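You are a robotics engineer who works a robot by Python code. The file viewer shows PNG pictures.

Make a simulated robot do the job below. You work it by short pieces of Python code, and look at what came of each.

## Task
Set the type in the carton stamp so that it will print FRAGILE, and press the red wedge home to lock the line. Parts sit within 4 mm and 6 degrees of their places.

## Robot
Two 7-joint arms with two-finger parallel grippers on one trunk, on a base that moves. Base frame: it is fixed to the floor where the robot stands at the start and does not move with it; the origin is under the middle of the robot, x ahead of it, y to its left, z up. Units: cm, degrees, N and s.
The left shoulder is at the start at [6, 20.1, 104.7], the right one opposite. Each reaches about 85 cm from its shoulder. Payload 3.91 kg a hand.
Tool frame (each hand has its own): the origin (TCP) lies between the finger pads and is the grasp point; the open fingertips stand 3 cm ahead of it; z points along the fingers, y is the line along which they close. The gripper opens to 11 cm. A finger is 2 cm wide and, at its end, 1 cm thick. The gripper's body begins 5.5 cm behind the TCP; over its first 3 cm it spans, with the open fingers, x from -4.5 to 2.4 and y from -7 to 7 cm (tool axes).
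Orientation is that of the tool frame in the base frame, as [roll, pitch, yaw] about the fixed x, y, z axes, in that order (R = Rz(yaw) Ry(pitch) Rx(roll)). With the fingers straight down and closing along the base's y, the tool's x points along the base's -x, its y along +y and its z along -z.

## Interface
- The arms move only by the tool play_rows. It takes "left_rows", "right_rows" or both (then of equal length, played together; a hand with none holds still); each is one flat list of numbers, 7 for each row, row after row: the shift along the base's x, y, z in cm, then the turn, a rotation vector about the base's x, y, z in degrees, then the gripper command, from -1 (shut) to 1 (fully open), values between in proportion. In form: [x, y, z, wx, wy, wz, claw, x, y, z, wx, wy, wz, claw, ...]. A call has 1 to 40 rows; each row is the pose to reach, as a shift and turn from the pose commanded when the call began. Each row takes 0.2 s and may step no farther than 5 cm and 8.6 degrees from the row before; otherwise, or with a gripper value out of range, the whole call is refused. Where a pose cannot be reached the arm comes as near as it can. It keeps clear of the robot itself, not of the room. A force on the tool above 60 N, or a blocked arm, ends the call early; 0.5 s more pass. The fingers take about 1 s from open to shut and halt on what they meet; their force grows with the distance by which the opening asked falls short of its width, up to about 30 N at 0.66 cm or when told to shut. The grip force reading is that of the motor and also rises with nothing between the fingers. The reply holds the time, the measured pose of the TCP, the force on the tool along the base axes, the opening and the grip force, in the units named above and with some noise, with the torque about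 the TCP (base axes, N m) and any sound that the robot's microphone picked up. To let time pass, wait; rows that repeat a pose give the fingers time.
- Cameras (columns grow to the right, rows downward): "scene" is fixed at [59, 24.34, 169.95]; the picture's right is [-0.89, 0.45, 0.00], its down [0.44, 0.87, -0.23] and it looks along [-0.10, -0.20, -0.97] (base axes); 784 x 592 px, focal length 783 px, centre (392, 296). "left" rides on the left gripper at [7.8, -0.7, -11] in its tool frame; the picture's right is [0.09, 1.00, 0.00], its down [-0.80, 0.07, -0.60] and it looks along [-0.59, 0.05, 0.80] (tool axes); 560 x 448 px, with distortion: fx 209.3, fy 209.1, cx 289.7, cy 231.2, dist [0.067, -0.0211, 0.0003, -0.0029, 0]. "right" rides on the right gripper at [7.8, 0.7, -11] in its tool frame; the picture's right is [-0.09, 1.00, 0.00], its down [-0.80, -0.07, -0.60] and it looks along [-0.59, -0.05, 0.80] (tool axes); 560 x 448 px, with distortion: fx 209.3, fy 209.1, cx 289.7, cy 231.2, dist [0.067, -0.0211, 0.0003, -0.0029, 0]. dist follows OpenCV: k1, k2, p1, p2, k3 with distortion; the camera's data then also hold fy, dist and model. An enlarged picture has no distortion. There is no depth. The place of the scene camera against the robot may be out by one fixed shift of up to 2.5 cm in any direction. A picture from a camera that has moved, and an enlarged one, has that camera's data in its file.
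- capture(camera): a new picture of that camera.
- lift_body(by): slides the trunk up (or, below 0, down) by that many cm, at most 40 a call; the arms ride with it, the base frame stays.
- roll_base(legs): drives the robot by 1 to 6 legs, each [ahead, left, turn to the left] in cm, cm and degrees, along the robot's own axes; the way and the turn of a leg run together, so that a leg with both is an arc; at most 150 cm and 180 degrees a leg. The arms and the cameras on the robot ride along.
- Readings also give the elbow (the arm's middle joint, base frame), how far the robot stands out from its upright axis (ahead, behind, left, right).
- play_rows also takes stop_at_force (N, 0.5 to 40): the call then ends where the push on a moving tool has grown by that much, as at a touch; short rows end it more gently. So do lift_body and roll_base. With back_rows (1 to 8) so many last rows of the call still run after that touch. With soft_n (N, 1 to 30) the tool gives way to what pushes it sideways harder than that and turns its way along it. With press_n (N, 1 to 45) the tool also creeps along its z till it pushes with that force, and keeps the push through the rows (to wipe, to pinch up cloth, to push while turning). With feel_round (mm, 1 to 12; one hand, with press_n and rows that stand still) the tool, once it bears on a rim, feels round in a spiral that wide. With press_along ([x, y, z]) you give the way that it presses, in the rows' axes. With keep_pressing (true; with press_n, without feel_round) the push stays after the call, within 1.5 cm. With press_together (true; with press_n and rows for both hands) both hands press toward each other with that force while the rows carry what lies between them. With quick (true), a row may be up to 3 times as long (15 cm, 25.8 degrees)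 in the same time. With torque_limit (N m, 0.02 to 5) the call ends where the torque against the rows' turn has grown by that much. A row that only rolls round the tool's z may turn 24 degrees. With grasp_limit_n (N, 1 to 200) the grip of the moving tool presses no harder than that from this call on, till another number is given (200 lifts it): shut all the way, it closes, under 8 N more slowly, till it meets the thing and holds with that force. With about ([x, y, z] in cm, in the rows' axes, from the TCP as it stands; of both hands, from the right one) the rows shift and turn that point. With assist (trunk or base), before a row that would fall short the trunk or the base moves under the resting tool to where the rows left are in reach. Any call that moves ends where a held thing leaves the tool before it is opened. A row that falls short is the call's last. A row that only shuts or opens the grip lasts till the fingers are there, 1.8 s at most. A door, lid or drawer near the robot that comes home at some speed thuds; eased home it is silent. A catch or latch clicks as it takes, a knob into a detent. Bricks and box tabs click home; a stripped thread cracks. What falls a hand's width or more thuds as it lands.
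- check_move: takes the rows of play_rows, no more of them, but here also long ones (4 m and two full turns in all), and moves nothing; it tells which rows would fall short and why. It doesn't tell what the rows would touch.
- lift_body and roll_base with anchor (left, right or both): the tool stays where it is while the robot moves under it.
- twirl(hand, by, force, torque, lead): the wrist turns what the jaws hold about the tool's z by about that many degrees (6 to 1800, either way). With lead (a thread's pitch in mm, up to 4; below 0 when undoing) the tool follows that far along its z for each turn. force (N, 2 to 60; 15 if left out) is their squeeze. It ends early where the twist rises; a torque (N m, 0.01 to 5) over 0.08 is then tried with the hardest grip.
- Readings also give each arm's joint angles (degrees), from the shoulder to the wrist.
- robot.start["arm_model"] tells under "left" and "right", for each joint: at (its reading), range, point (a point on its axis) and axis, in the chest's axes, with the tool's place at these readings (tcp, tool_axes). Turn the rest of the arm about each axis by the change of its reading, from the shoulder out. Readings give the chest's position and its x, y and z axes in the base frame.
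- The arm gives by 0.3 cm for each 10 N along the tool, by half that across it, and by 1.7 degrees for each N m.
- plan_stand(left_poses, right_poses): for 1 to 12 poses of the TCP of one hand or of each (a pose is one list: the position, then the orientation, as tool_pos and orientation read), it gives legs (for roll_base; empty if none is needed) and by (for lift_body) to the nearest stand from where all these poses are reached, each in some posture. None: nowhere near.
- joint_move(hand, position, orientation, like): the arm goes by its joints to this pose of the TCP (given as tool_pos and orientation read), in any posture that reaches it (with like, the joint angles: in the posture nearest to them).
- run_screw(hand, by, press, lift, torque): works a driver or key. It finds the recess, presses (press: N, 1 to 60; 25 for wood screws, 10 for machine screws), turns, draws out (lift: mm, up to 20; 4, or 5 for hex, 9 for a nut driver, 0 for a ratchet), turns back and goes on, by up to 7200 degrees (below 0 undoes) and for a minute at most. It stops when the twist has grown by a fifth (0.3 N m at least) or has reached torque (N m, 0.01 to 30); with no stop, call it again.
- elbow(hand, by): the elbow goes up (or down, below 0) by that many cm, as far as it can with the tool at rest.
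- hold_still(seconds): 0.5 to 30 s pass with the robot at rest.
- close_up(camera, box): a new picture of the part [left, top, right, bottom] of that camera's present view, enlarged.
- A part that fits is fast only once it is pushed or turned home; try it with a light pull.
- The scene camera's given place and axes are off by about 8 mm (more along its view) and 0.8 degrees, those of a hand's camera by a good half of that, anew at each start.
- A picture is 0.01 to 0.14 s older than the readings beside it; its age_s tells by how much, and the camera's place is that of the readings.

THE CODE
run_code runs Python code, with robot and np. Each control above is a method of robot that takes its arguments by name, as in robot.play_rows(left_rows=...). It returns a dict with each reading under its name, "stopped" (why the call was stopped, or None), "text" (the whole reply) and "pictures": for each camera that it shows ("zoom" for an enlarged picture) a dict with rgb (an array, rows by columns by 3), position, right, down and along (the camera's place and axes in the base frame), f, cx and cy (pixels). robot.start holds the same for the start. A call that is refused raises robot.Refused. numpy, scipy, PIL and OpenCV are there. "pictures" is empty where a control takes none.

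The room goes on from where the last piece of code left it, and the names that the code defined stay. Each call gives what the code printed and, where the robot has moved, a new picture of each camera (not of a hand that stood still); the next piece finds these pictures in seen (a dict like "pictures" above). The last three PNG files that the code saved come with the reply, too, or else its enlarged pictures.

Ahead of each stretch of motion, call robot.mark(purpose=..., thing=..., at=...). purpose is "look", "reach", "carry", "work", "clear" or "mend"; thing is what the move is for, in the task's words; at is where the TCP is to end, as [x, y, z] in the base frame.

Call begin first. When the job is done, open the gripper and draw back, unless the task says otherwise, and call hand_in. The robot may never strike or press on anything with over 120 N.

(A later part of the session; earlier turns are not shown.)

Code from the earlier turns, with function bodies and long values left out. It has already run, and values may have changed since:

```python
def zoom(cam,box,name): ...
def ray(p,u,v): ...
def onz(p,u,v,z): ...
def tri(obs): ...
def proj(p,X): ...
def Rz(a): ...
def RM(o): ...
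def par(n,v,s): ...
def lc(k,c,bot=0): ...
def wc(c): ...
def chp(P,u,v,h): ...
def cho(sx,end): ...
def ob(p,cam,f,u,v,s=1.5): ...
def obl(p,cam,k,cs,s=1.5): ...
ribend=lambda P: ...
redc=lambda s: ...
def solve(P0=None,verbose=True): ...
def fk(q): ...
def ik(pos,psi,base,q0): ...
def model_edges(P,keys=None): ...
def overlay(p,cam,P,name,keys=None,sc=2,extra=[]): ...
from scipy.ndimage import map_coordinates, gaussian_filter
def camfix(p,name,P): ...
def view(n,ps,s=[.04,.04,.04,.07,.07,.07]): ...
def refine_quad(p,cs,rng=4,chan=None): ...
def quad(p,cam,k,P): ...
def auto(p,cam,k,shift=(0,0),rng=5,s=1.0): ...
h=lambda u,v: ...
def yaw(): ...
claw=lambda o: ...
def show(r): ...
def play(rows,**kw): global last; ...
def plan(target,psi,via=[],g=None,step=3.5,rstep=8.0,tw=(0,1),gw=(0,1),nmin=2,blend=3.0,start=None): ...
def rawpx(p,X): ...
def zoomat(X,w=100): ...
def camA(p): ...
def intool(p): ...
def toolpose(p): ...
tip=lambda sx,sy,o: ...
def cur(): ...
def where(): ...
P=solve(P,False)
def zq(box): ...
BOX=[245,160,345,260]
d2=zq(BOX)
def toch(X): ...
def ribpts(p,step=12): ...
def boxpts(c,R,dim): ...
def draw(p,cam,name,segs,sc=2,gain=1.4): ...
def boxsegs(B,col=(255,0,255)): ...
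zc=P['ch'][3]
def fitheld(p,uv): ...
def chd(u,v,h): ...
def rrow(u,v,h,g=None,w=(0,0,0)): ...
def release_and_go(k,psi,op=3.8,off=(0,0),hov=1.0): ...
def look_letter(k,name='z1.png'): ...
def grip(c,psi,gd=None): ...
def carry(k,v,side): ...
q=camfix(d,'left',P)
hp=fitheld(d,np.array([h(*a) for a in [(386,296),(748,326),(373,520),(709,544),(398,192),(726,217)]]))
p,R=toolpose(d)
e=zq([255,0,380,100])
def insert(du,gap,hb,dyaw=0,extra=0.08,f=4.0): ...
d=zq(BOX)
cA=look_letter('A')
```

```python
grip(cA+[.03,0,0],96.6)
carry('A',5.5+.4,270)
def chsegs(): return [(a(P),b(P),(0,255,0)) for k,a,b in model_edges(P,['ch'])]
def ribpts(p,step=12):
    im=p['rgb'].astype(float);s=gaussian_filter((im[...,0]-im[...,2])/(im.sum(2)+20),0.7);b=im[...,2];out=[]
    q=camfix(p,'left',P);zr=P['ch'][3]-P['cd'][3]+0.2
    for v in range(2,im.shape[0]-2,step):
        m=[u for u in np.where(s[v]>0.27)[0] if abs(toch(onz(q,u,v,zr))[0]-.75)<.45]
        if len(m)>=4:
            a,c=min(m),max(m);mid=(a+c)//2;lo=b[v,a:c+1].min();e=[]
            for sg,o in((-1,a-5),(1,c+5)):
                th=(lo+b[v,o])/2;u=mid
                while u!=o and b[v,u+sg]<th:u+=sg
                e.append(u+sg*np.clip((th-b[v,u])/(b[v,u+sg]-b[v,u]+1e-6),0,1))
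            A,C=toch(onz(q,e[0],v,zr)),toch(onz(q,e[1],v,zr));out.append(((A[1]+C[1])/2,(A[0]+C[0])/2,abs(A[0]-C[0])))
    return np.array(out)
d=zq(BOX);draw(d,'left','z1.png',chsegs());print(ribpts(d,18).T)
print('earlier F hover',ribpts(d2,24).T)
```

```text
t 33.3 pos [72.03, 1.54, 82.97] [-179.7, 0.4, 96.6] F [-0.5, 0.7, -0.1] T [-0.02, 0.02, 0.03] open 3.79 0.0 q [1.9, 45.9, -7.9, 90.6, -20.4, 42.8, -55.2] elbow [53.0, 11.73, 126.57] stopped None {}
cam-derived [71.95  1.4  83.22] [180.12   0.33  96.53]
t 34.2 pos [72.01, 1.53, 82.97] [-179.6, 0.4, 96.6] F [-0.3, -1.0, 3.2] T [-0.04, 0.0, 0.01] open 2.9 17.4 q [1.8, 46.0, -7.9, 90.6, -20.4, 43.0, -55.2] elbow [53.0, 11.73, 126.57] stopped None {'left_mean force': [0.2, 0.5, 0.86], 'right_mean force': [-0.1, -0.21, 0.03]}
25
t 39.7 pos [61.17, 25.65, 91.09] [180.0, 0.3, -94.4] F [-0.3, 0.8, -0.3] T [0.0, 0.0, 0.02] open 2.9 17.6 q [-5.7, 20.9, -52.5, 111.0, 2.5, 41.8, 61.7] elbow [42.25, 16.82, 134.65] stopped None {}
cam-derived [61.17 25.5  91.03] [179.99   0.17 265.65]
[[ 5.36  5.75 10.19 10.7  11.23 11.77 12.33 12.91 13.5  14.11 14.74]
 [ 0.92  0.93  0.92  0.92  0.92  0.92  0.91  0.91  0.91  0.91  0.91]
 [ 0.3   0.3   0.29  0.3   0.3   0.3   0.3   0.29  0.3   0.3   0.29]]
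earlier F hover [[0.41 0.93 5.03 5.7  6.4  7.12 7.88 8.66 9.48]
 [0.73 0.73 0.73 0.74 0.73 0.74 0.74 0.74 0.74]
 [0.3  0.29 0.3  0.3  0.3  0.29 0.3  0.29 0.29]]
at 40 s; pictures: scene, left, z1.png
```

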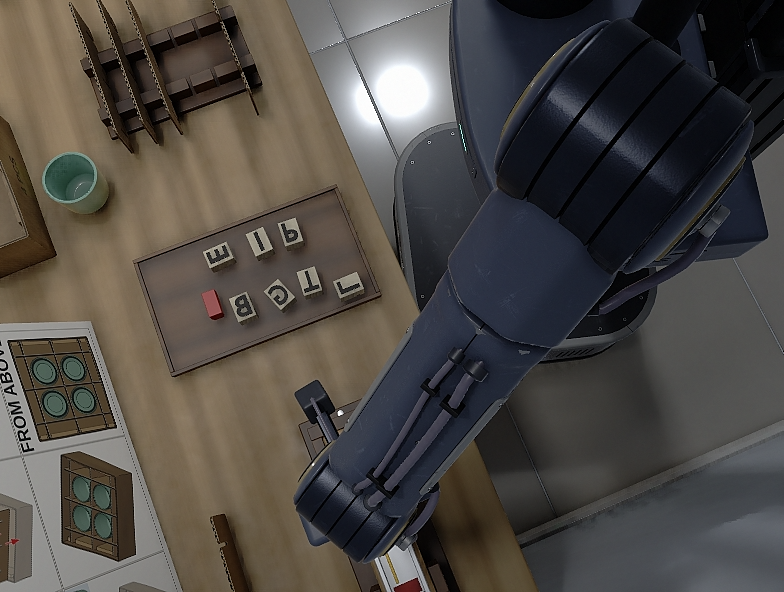

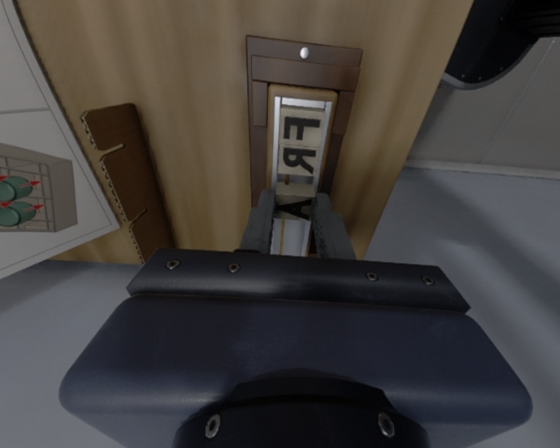

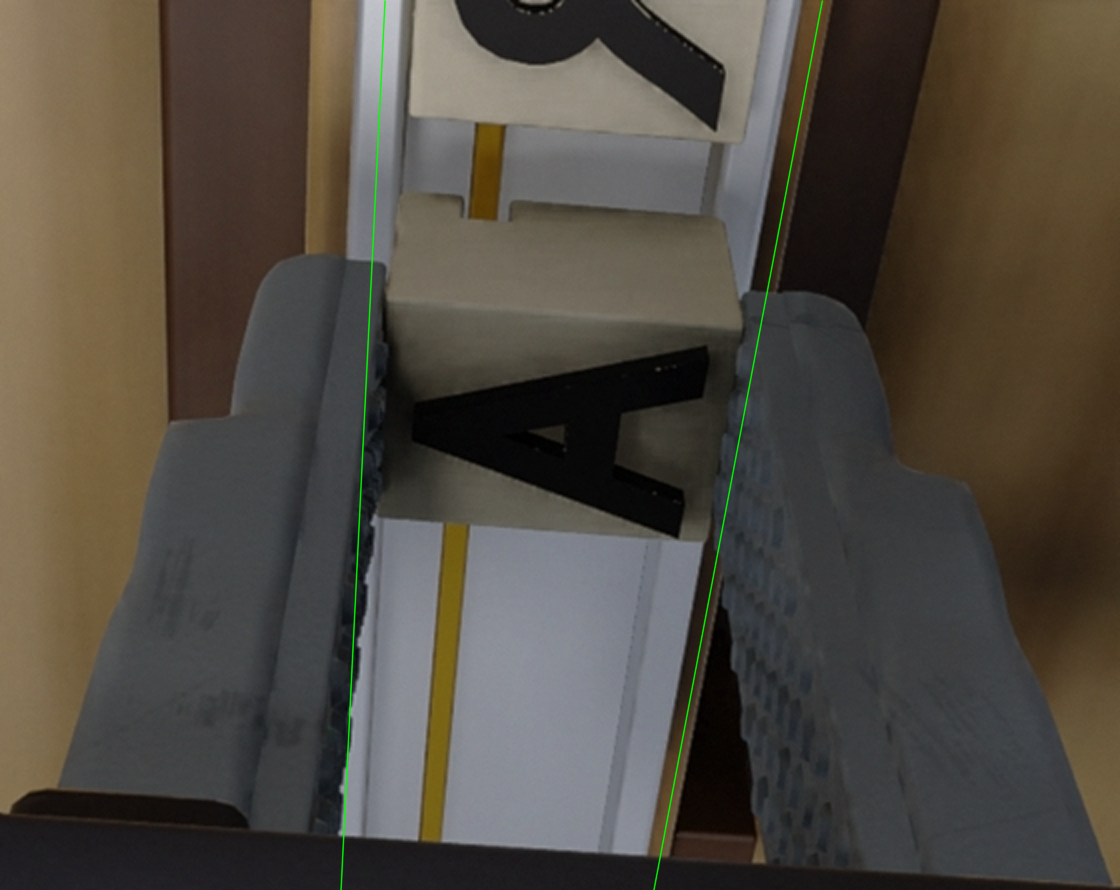

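```python
def measure(d,held,prev,add=0.0):
    global hp
    q=camfix(d,'left',P);hp=fitheld(d,np.array([h(*a) for a in held]))
    p,R=toolpose(d);b=toch(p+R@(hp[:3]+[0,0,2.1]))
    rp=ribpts(d,12);rp=rp[np.abs(rp[:,2]-.3)<.05];k=np.polyfit(rp[:,0],rp[:,1],1);uc=np.polyval(k,b[1])-0.70
    E=np.array([toch(onz(q,*h(*uv),zc+1.23)) for uv in prev])
    gap=b[1]-1.1-(E[:,1].mean()+add)
    ya=(np.degrees(np.arctan2(R[1,0],R[0,0]))-P['ch'][2])%180-90;dy=-np.degrees(k[0])-ya
    print('foot',b,'channel middle',round(uc,3),'prev',E,'width',np.linalg.norm(E[0]-E[1]),'du',round(uc-b[0],3),'gap',round(gap,2),'dyaw',round(dy,2))
    return uc-b[0],gap,b[2],dy
m=measure(d,[(388,300),(744,331),(376,517),(707,541),(399,193),(724,218)],[(410,117),(741,142)])
def insert(du,gap,hb,dyaw=0,extra=0.06,f=5.0):
    assert abs(du)<.4 and 0.05<gap<1.0 and abs(dyaw)<1.2
    D=hb+0.87-0.12;dv=-(gap-0.22);w=(0,0,dyaw)
    zs=np.linspace(0,D,7)[1:]
    rows=[rrow(du,dv*min(1,(i+1)/4),-z,w=w) for i,z in enumerate(zs)]
    rows+=[rrow(du,dv-.15,-D,w=w),rrow(du,dv-.22-extra,-D-.02,w=w),rrow(du,dv-.22-extra,-D-.12,w=w)]
    r=play(rows,stop_at_force=f);p,R=where();print('bottom',toch(p+R@(hp[:3]+[0,0,2.1])),'by reading',toch(np.array(r['left_tool_pos'])+R@(hp[:3]+[0,0,2.1])))
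    d=zq(BOX);draw(d,'left','z1.png',[]);return d
d=insert(*m)
```

```text
held [-0.15  0.01  2.37  0.18  1.09 -0.05] res 0.6015587558216792
foot [0.22 6.24 1.11] channel middle 0.223 prev [[ 1.67  4.35  1.23]
 [-1.29  4.31  1.23]] width 2.966748132459805 du 0.006 gap 0.81 dyaw -0.11
t 41.6 pos [61.01, 24.83, 89.07] [179.9, 0.5, -94.4] F [-0.6, 3.8, 2.7] T [0.08, 0.01, -0.06] open 2.9 17.5 q [-4.2, 23.6, -50.6, 112.6, 4.5, 38.1, 61.3] elbow [43.18, 16.59, 134.19] stopped None {}
cam-derived [61.06 24.74 89.09] [179.91   0.29 265.61]
bottom [ 0.15  5.48 -0.83] by reading [ 0.1   5.57 -0.85]
at 42 s; pictures: scene, left, z1.png
```

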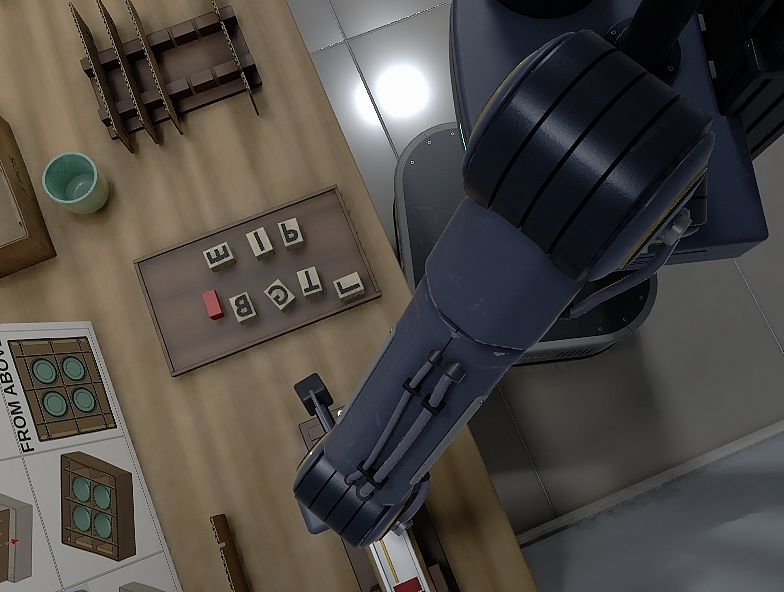

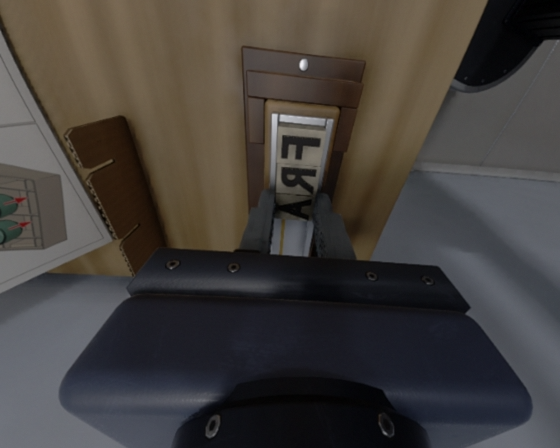

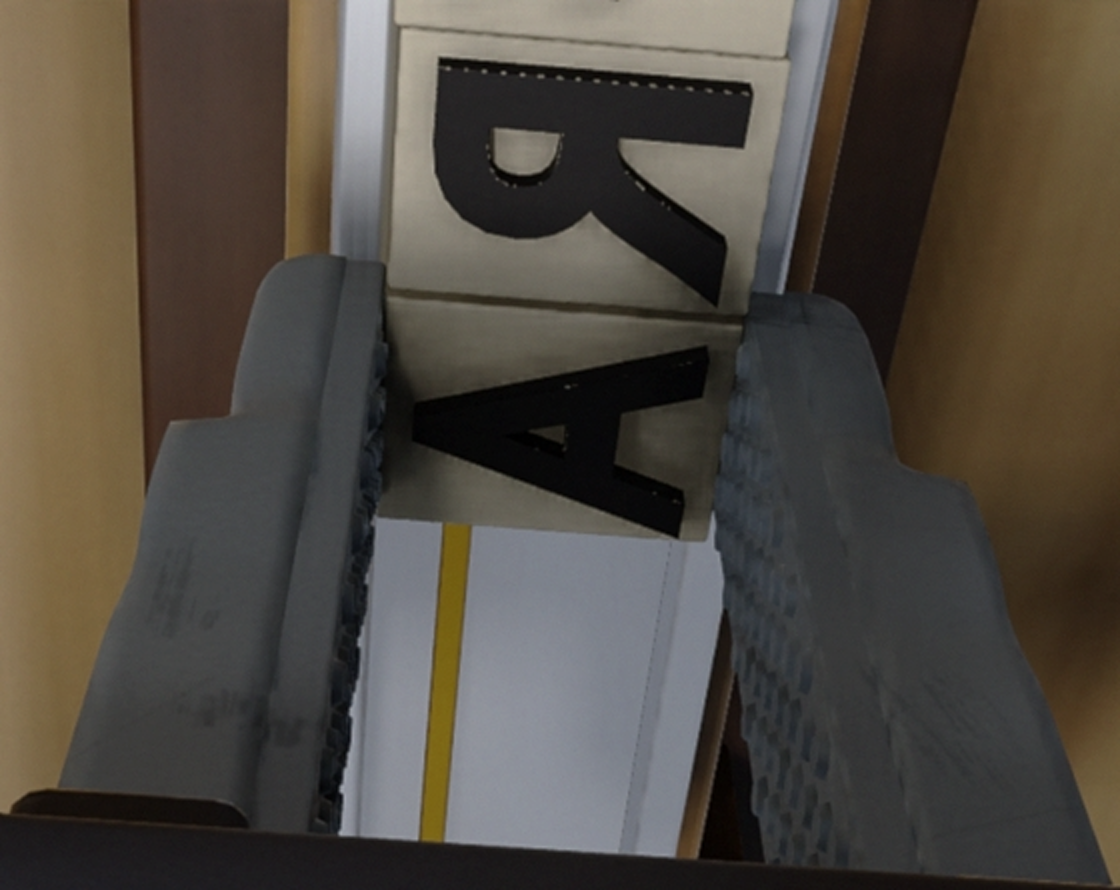

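```python
release_and_go('G',(P['lG'][2]-90)%360)
cG=look_letter('G')
s=zoom('scene',[295,415,425,513],'z3.png')
```

```text
t 43.6 pos [60.96, 24.79, 89.11] [179.9, 0.3, -94.4] F [0.8, 0.6, -0.3] T [0.0, -0.01, 0.0] open 3.81 0.1 q [-4.2, 23.4, -50.6, 112.6, 4.6, 38.2, 61.1] elbow [43.04, 16.5, 134.25] stopped None {'left_mean force': [0.33, 0.57, 0.15], 'right_mean force': [0.1, 0.12, -0.08]}
13
t 46.7 pos [60.66, 1.13, 84.62] [179.9, -0.1, -163.1] F [0.4, 0.5, -0.6] T [0.04, 0.0, -0.03] open 3.81 0.0 q [-20.5, 38.1, -27.8, 115.1, -6.7, 29.6, 41.1] elbow [46.2, 7.79, 132.03] stopped None {}
cam-derived [60.54  0.96 84.55] [180.01 359.72 196.9 ]
G seen [60.5   1.08 80.8 ] -73.22609552495064 size 2.994448374774072 2.2109474907172406 model [ 60.55   1.1  -73.3 ]
at 47 s; pictures: scene, left, z1.png, z3.png
```

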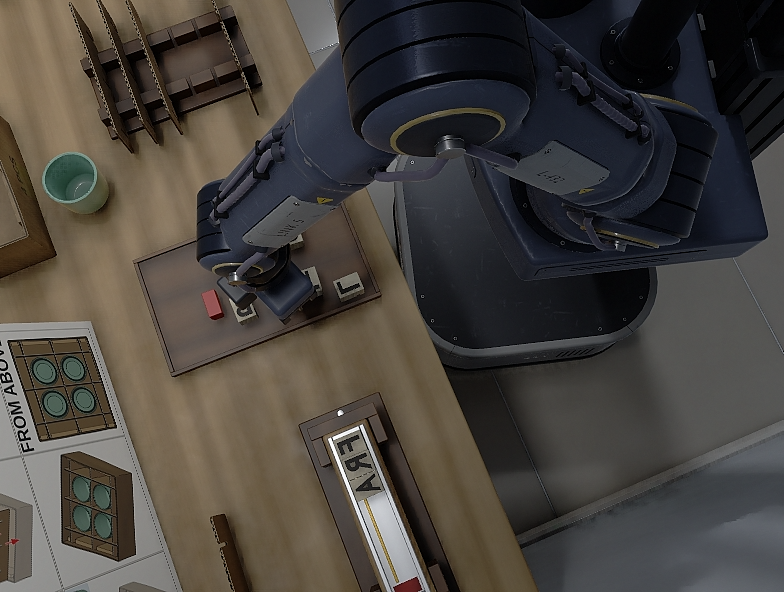

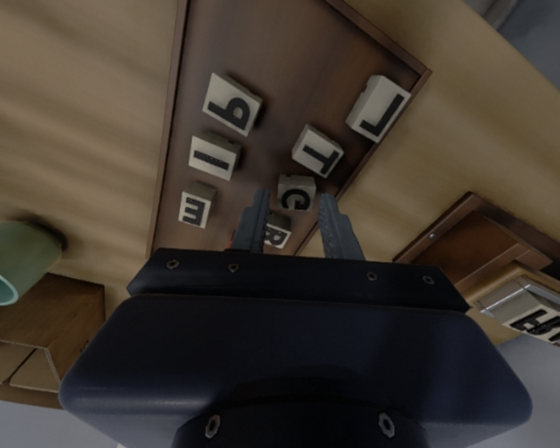

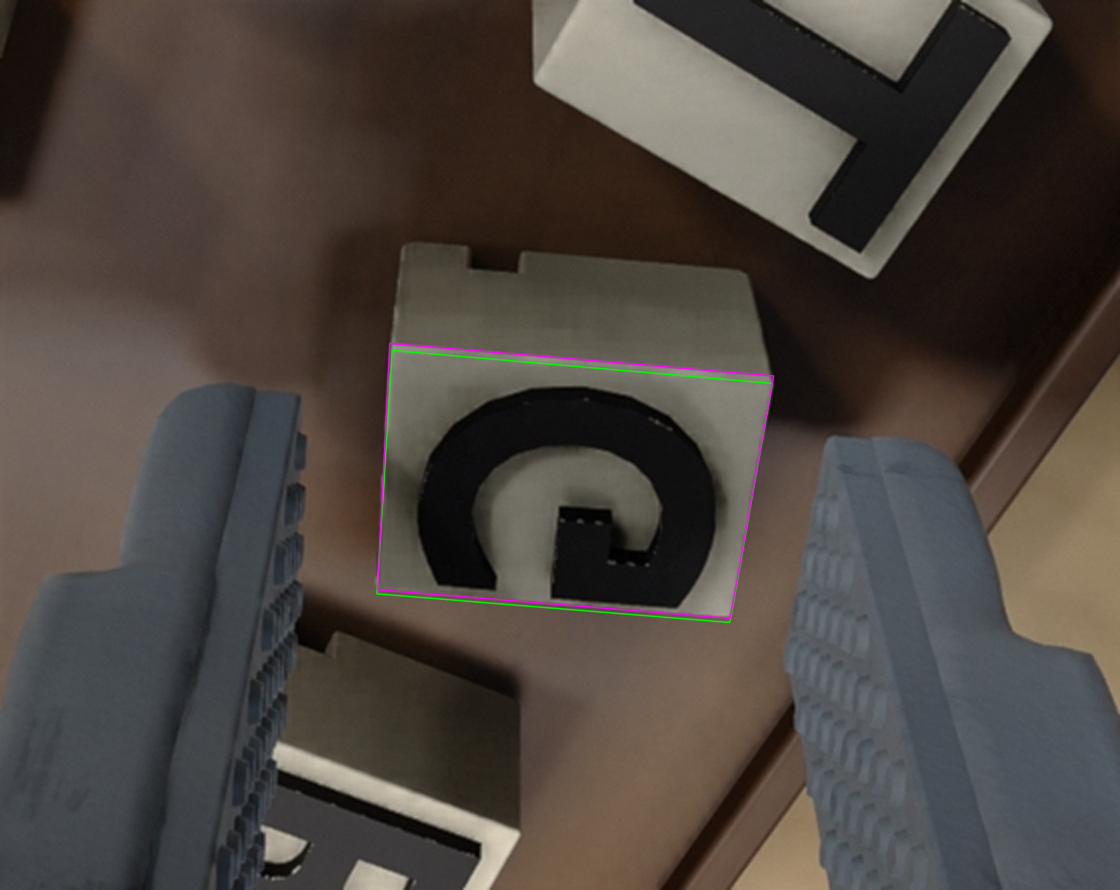

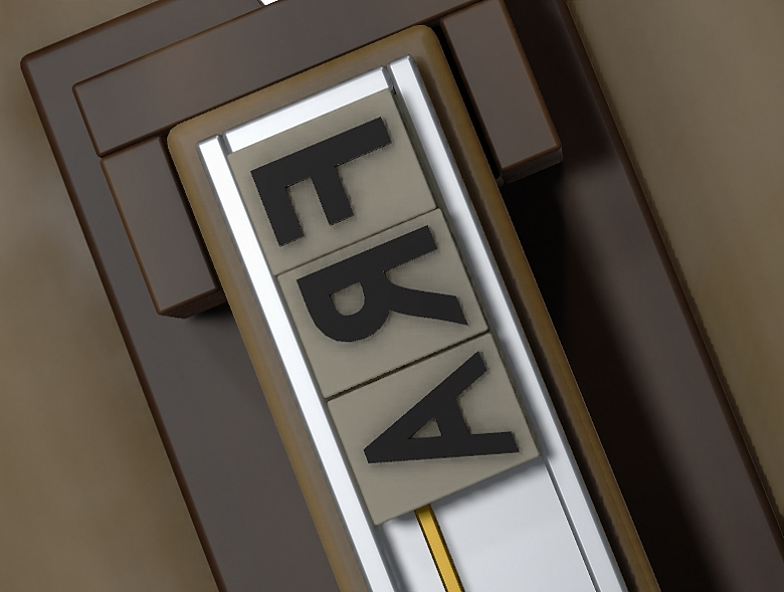

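```python
grip(cG,196.8)
carry('G',7.7+.4,270)
d=zq(BOX);draw(d,'left','z1.png',chsegs())
```

```text
t 48.0 pos [60.61, 1.08, 82.95] [180.0, -0.1, -163.0] F [-1.2, -0.1, -0.7] T [-0.01, -0.01, 0.03] open 3.81 0.0 q [-18.9, 40.6, -27.1, 115.2, -6.2, 26.8, 40.7] elbow [47.71, 6.91, 130.98] stopped None {}
cam-derived [60.53  1.   82.84] [180.   359.8  196.87]
t 49.1 pos [60.64, 1.09, 82.95] [-179.8, 0.1, -163.1] F [-0.1, 0.2, -0.4] T [0.0, 0.01, 0.01] open 2.91 17.4 q [-18.8, 40.5, -27.1, 115.4, -6.2, 26.4, 40.6] elbow [47.5, 6.91, 131.18] stopped None {'left_mean force': [-0.16, 0.06, -0.1], 'right_mean force': [-0.03, -0.01, -0.05]}
13
t 52.1 pos [61.44, 27.7, 91.04] [179.7, -0.1, -95.0] F [-0.4, 0.1, -0.3] T [-0.01, -0.01, 0.0] open 2.91 17.8 q [-1.7, 21.2, -51.8, 108.6, 3.8, 43.3, 57.2] elbow [42.54, 17.56, 134.5] stopped None {}
cam-derived [61.22 27.75 91.16] [179.7  359.91 264.95]
at 52 s; pictures: scene, left, z1.png
```

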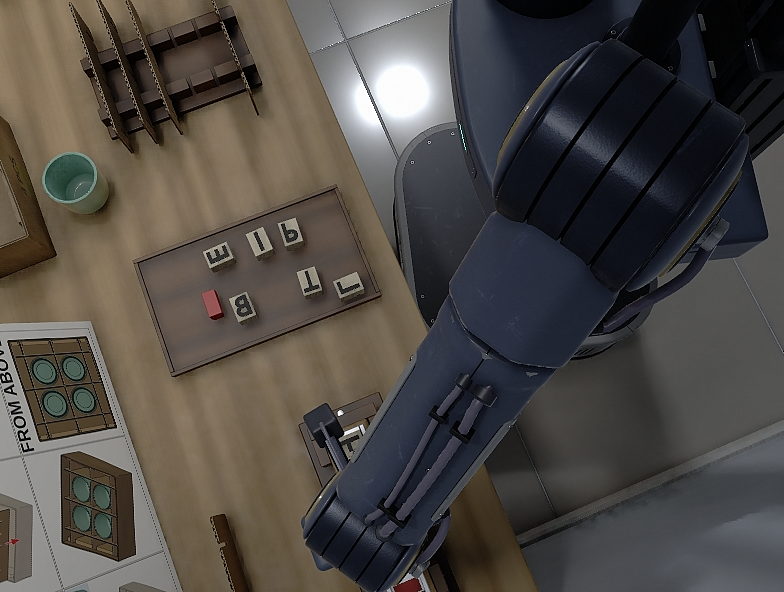

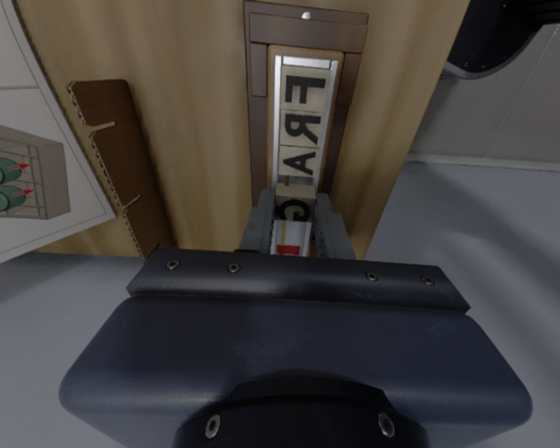

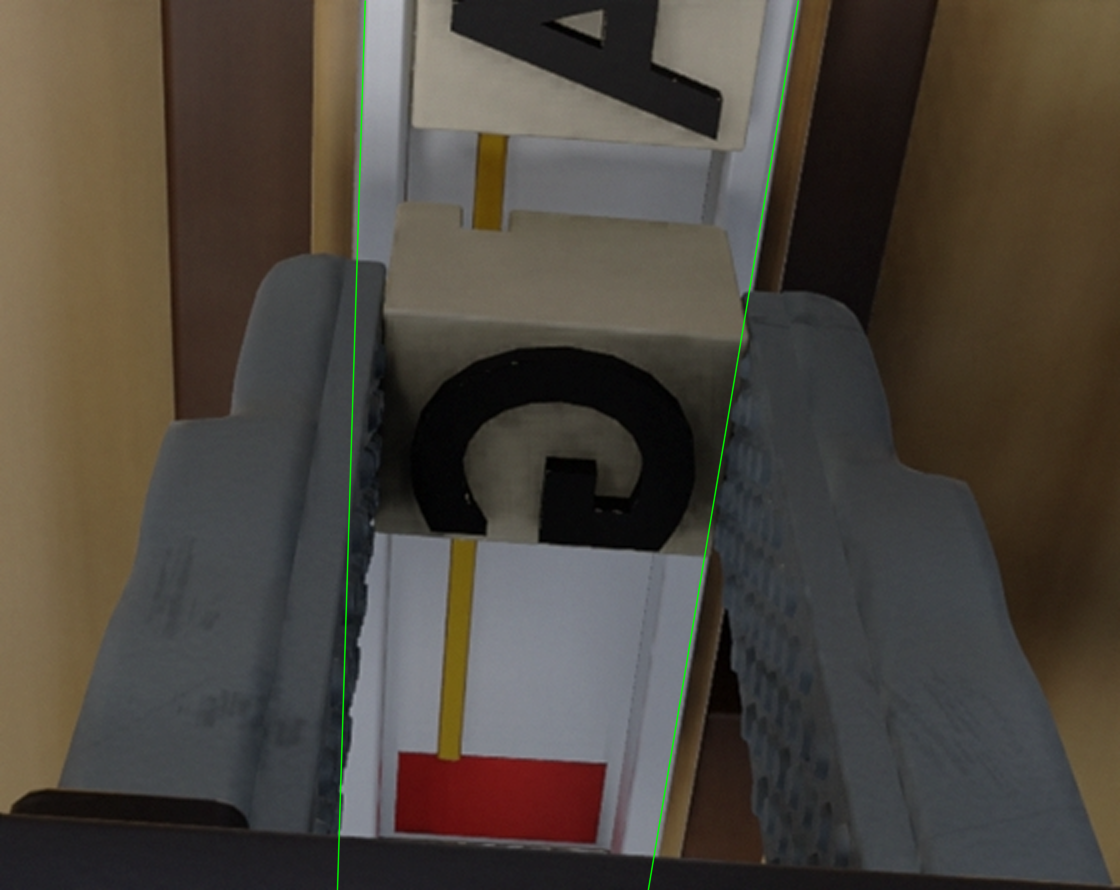

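```python
m=measure(d,[(385,310),(745,339),(374,532),(707,555),(398,203),(724,227)],[(411,127),(743,151)])
q=camfix(d,'left',P)
for uv in [(398,751),(607,764),(395,832),(598,843)]: print('red',toch(onz(q,*h(*uv),zc-.87)))
d=insert(*m)
```

```text
held [-0.13 -0.    2.15  0.12  0.47 -0.24] res 0.28313280158181375
foot [0.08 8.45 1.46] channel middle 0.01 prev [[ 1.49  6.7   1.23]
 [-1.52  6.69  1.23]] width 3.0104762497248476 du -0.065 gap 0.65 dyaw 0.69
red [ 1.33 15.83 -0.87]
red [-1.36 15.84 -0.87]
red [ 1.31 17.23 -0.87]
red [-1.39 17.22 -0.87]
t 54.3 pos [61.21, 27.04, 88.96] [179.7, 0.2, -94.2] F [1.5, 1.9, 0.8] T [0.08, -0.03, -0.03] open 2.91 17.0 q [0.2, 24.0, -50.0, 110.4, 6.2, 39.2, 56.8] elbow [44.09, 17.25, 133.51] stopped None {}
cam-derived [61.08 26.82 88.97] [179.77   0.13 265.75]
bottom [ 0.01  7.52 -0.73] by reading [ 0.13  7.76 -0.74]
at 54 s; pictures: scene, left, z1.png
```

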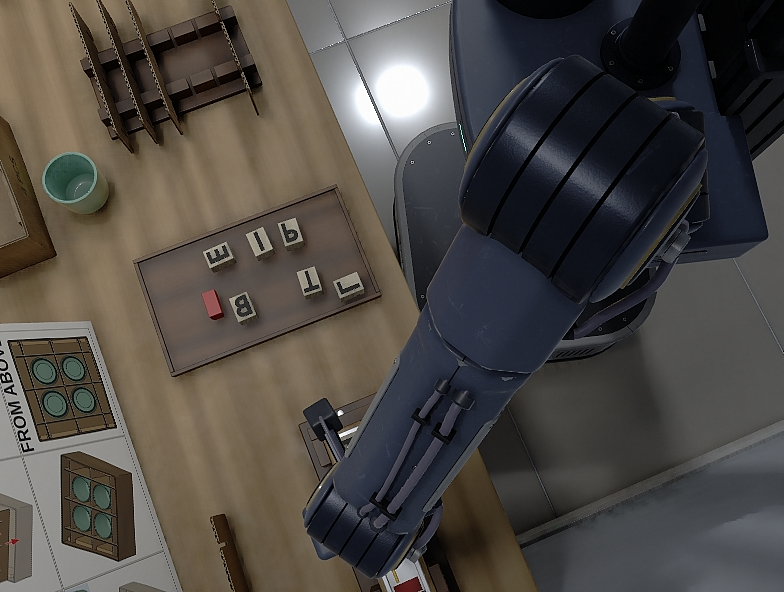

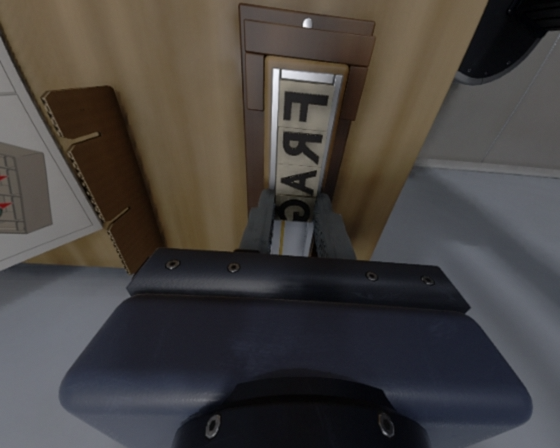

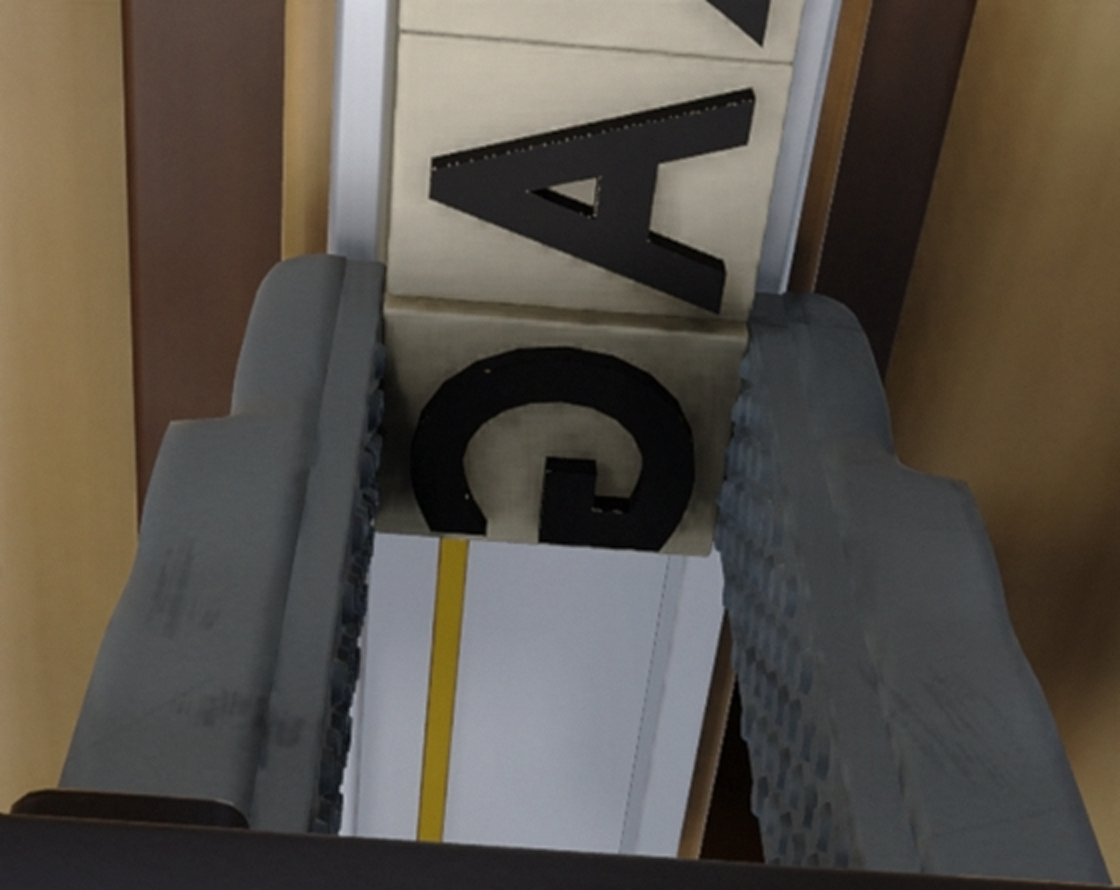

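```python
release_and_go('I',(P['lI'][2]+90)%360,off=(-.1,0))
cI=look_letter('I')
s=zoom('scene',[290,420,440,533],'z3.png')
```

```text
t 55.1 pos [61.24, 26.96, 89.02] [179.6, 0.1, -94.2] F [-0.4, 0.1, 0.3] T [-0.03, -0.02, 0.03] open 3.81 0.0 q [-0.1, 24.1, -50.0, 110.4, 6.1, 39.2, 57.1] elbow [43.91, 17.19, 133.77] stopped None {'left_mean force': [0.49, 1.58, 0.62], 'right_mean force': [0.08, -0.12, -0.09]}
16
t 58.6 pos [59.81, -5.77, 84.74] [-180.0, -0.3, 178.5] F [-1.3, 0.5, -0.5] T [0.01, -0.02, -0.01] open 3.81 0.1 q [-25.6, 42.0, -22.4, 110.9, -9.4, 32.6, 35.3] elbow [46.34, 4.73, 131.56] stopped None {}
cam-derived [59.75 -5.69 84.9 ] [180.01 359.81 178.5 ]
I seen [59.97 -5.66 80.8 ] 88.57907406154827 size 3.0171869161558798 2.2150350339299214 model [59.97 -5.71 88.52]
at 59 s; pictures: scene, left, z1.png, z3.png
```

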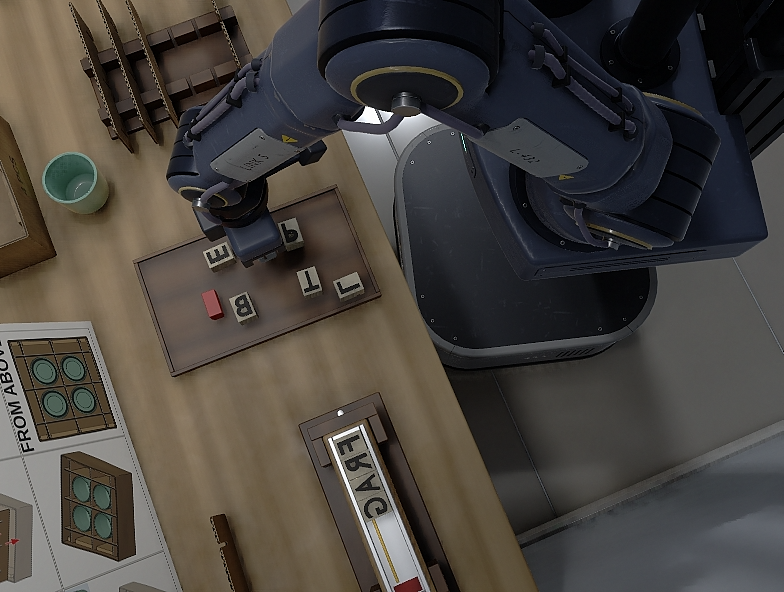

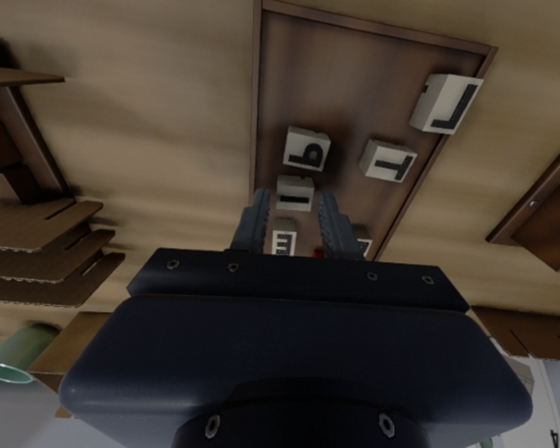

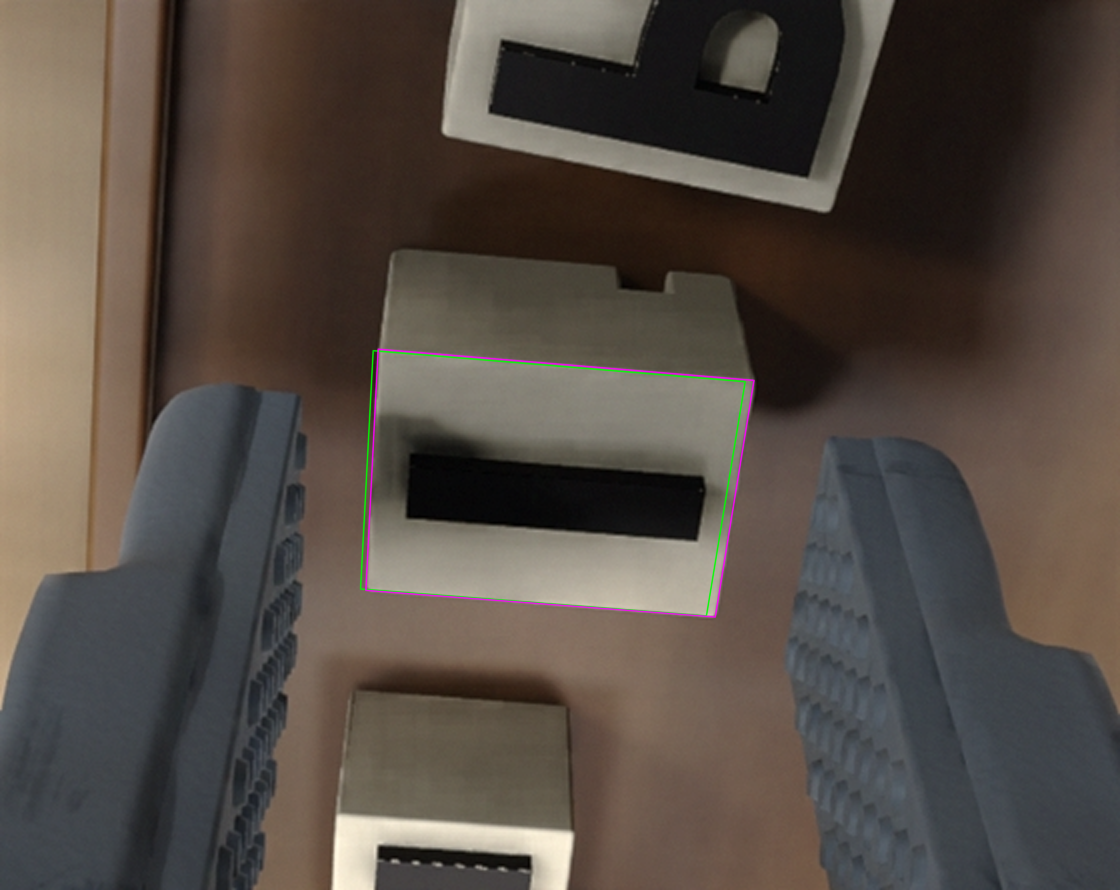

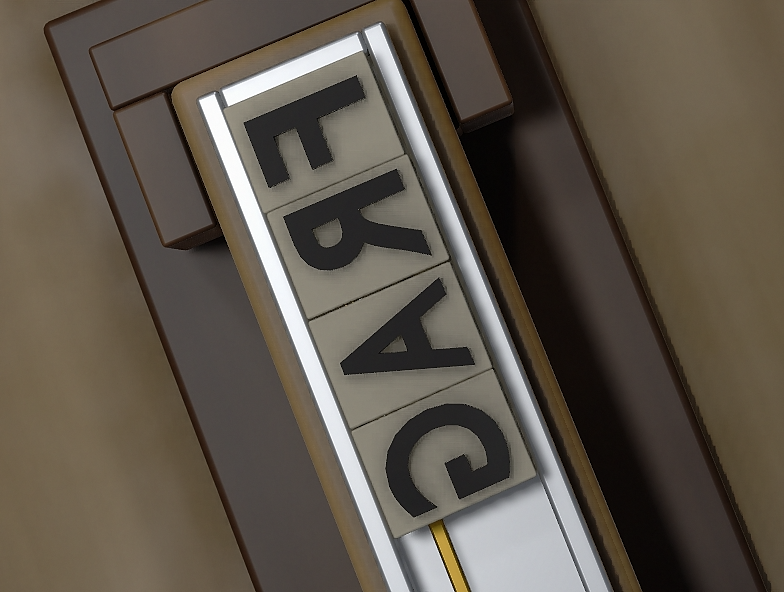

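```python
grip(cI+[-.1,0,0],178.5)
carry('I',9.9+.45,90)
d=zq(BOX);draw(d,'left','z1.png',chsegs())
```

```text
t 60.5 pos [60.05, -5.44, 82.84] [-180.0, -0.2, 178.5] F [-0.1, -0.6, 0.0] T [0.01, 0.02, 0.0] open 3.81 0.0 q [-23.9, 44.9, -21.9, 110.9, -9.2, 29.4, 34.8] elbow [47.61, 3.66, 130.42] stopped None {}
cam-derived [59.82 -5.57 82.71] [180.08 359.84 178.46]
t 61.6 pos [60.02, -5.42, 82.88] [-179.8, 0.3, 178.5] F [0.6, -0.7, 1.3] T [-0.02, 0.0, 0.02] open 2.91 17.5 q [-24.1, 44.7, -22.1, 111.3, -9.3, 28.8, 34.9] elbow [47.22, 3.37, 130.82] stopped None {'left_mean force': [0.28, -0.13, 0.75], 'right_mean force': [-0.01, 0.29, 0.08]}
17
t 65.5 pos [61.62, 29.99, 91.08] [179.9, 0.0, 85.6] F [-0.6, 0.8, -0.3] T [0.03, -0.02, 0.01] open 2.91 16.9 q [26.8, 15.9, -20.1, 106.4, -12.0, 44.6, -111.9] elbow [40.33, 23.6, 134.09] stopped None {}
cam-derived [61.56 29.91 91.11] [179.87 360.    85.62]
at 65 s; pictures: scene, left, z1.png
```

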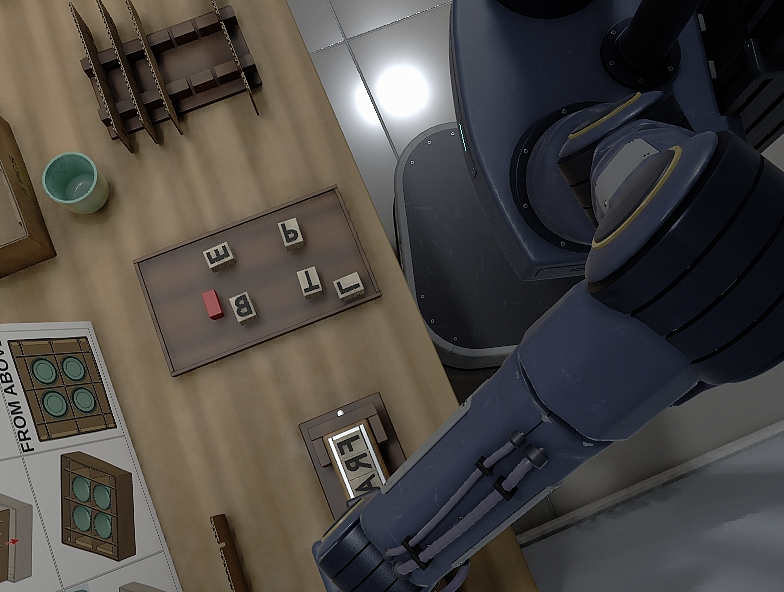

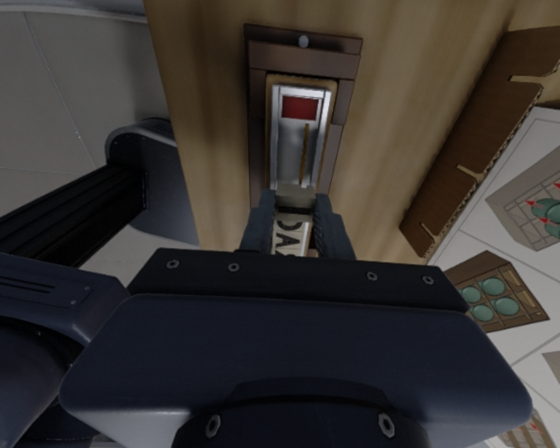

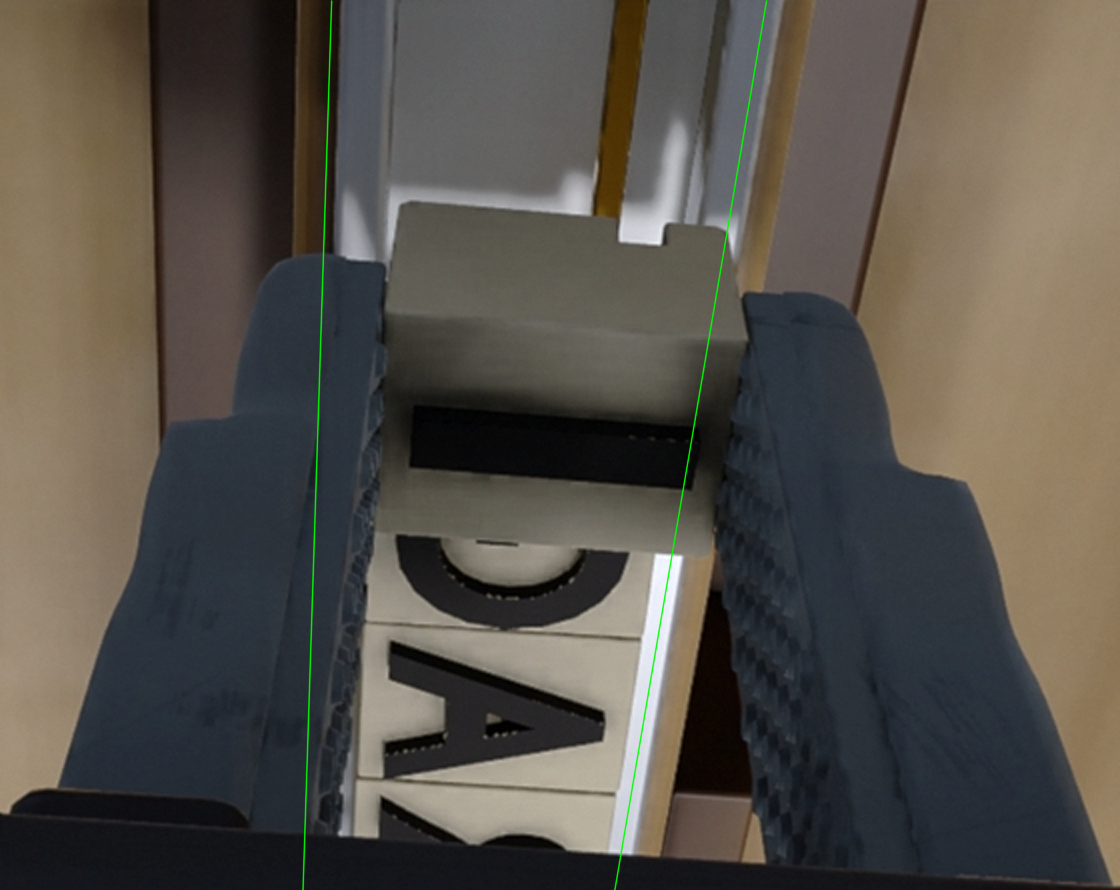

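```python
m=measure(d,[(386,312),(747,340),(374,533),(709,557),(398,200),(727,227)],[(365,621),(641,639)],add=2.2)
e=zq([255,70,355,150]);draw(e,'left','z1.png',chsegs());print(ribpts(e,18).T,ribpts(d,12).T)
```

```text
held [-0.09  0.    2.06  0.13  0.94 -0.13] res 0.32993690963112565
foot [ 0.27 10.41  1.51] channel middle 0.144 prev [[-1.34  6.58  1.23]
 [ 1.63  6.61  1.23]] width 2.9776358208311238 du -0.126 gap 0.51 dyaw 0.34
[[18.24 17.09 16.89 16.68 16.48 16.26 16.05 15.84 15.38 15.15 14.92 14.68
  14.44 14.19 13.94 13.68]
 [ 0.68  0.74  0.75  0.74  0.74  0.74  0.75  0.92  0.81  0.81  0.82  0.82
   0.82  0.83  0.82  0.82]
 [ 0.    0.    0.    0.02  0.    0.    0.    0.18  0.31  0.32  0.31  0.32
   0.32  0.31  0.31  0.32]] [[12.77 12.54 12.3  12.06 11.82 11.57 11.32 11.06 10.8 ]
 [ 0.82  0.83  0.83  0.83  0.83  0.83  0.83  0.85  0.84]
 [ 0.32  0.32  0.32  0.32  0.32  0.32  0.31  0.28  0.31]]
at 65 s; pictures: z1.png
```

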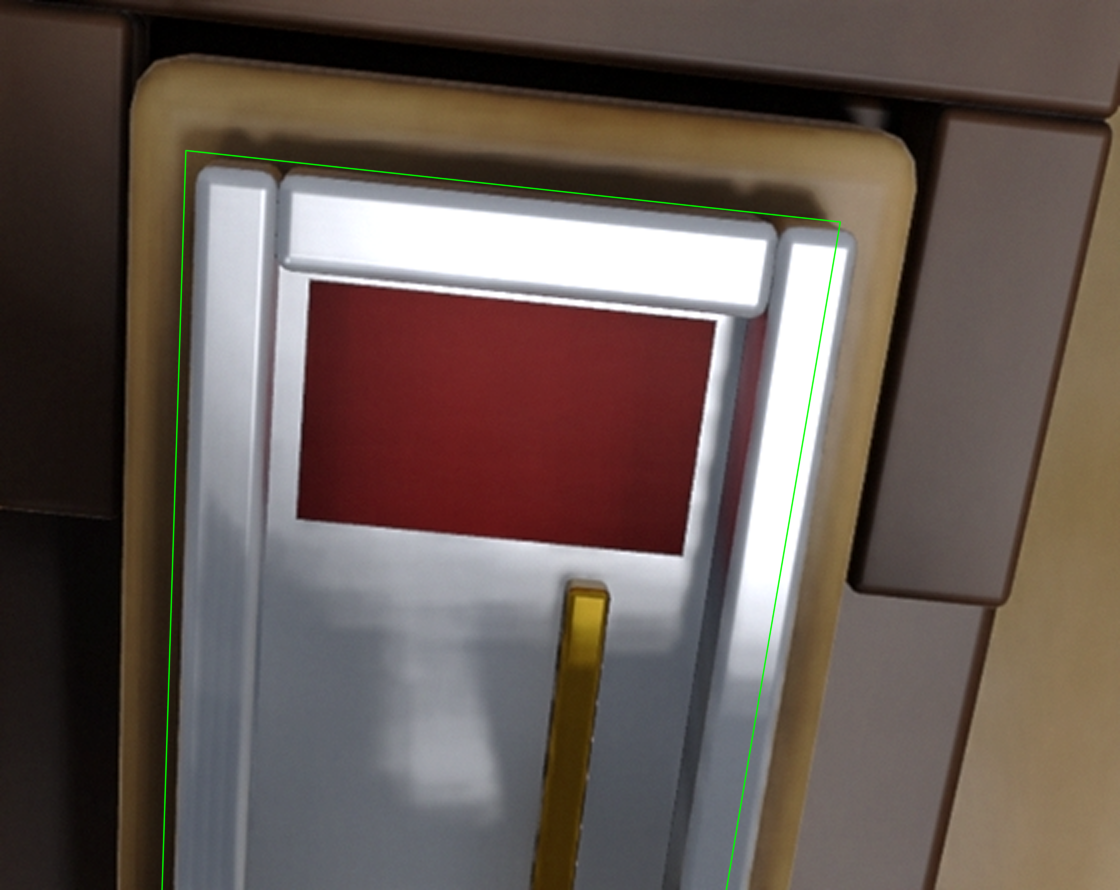

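```python
q=camfix(e,'left',P)
for nm,uv,dz in [('red',(310,280),-.87),('red',(717,321),-.87),('red',(297,519),-.87),('red',(683,555),-.87),('end inner',(520,293),-.03),('end outer',(530,193),-.03),('seam',(278,220),-.05),('seam',(773,270),-.05),('rib end',(588,582),-.67)]:
    print(nm,toch(onz(q,*h(*uv),zc+dz)))
d=insert(-0.125,m[1],m[2],0.1)
```

```text
red [-1.23 17.17 -0.87]
red [ 1.45 17.18 -0.87]
red [-1.22 15.78 -0.87]
red [ 1.46 15.79 -0.87]
end inner [ 0.1  17.28 -0.03]
end outer [ 0.1  17.8  -0.03]
seam [-1.43 17.53 -0.05]
seam [ 1.65 17.54 -0.05]
rib end [ 0.81 15.6  -0.67]
t 67.2 pos [61.17, 29.52, 89.42] [180.0, 0.0, 85.8] F [0.5, -0.3, -0.2] T [0.02, 0.0, -0.04] open 2.91 17.2 q [27.3, 17.5, -20.0, 107.8, -11.8, 41.6, -111.7] elbow [41.54, 23.5, 133.68] stopped stopped in row 6 (left hand): the force on the tool changed by as much as was asked; the commanded pose now lies on the row's line, as far along as the tool got {}
cam-derived [61.13 29.57 89.51] [179.92 359.99  85.66]
bottom [-0.13 10.04 -0.1 ] by reading [-0.09  9.99 -0.19]
at 67 s; pictures: scene, left, z1.png
```

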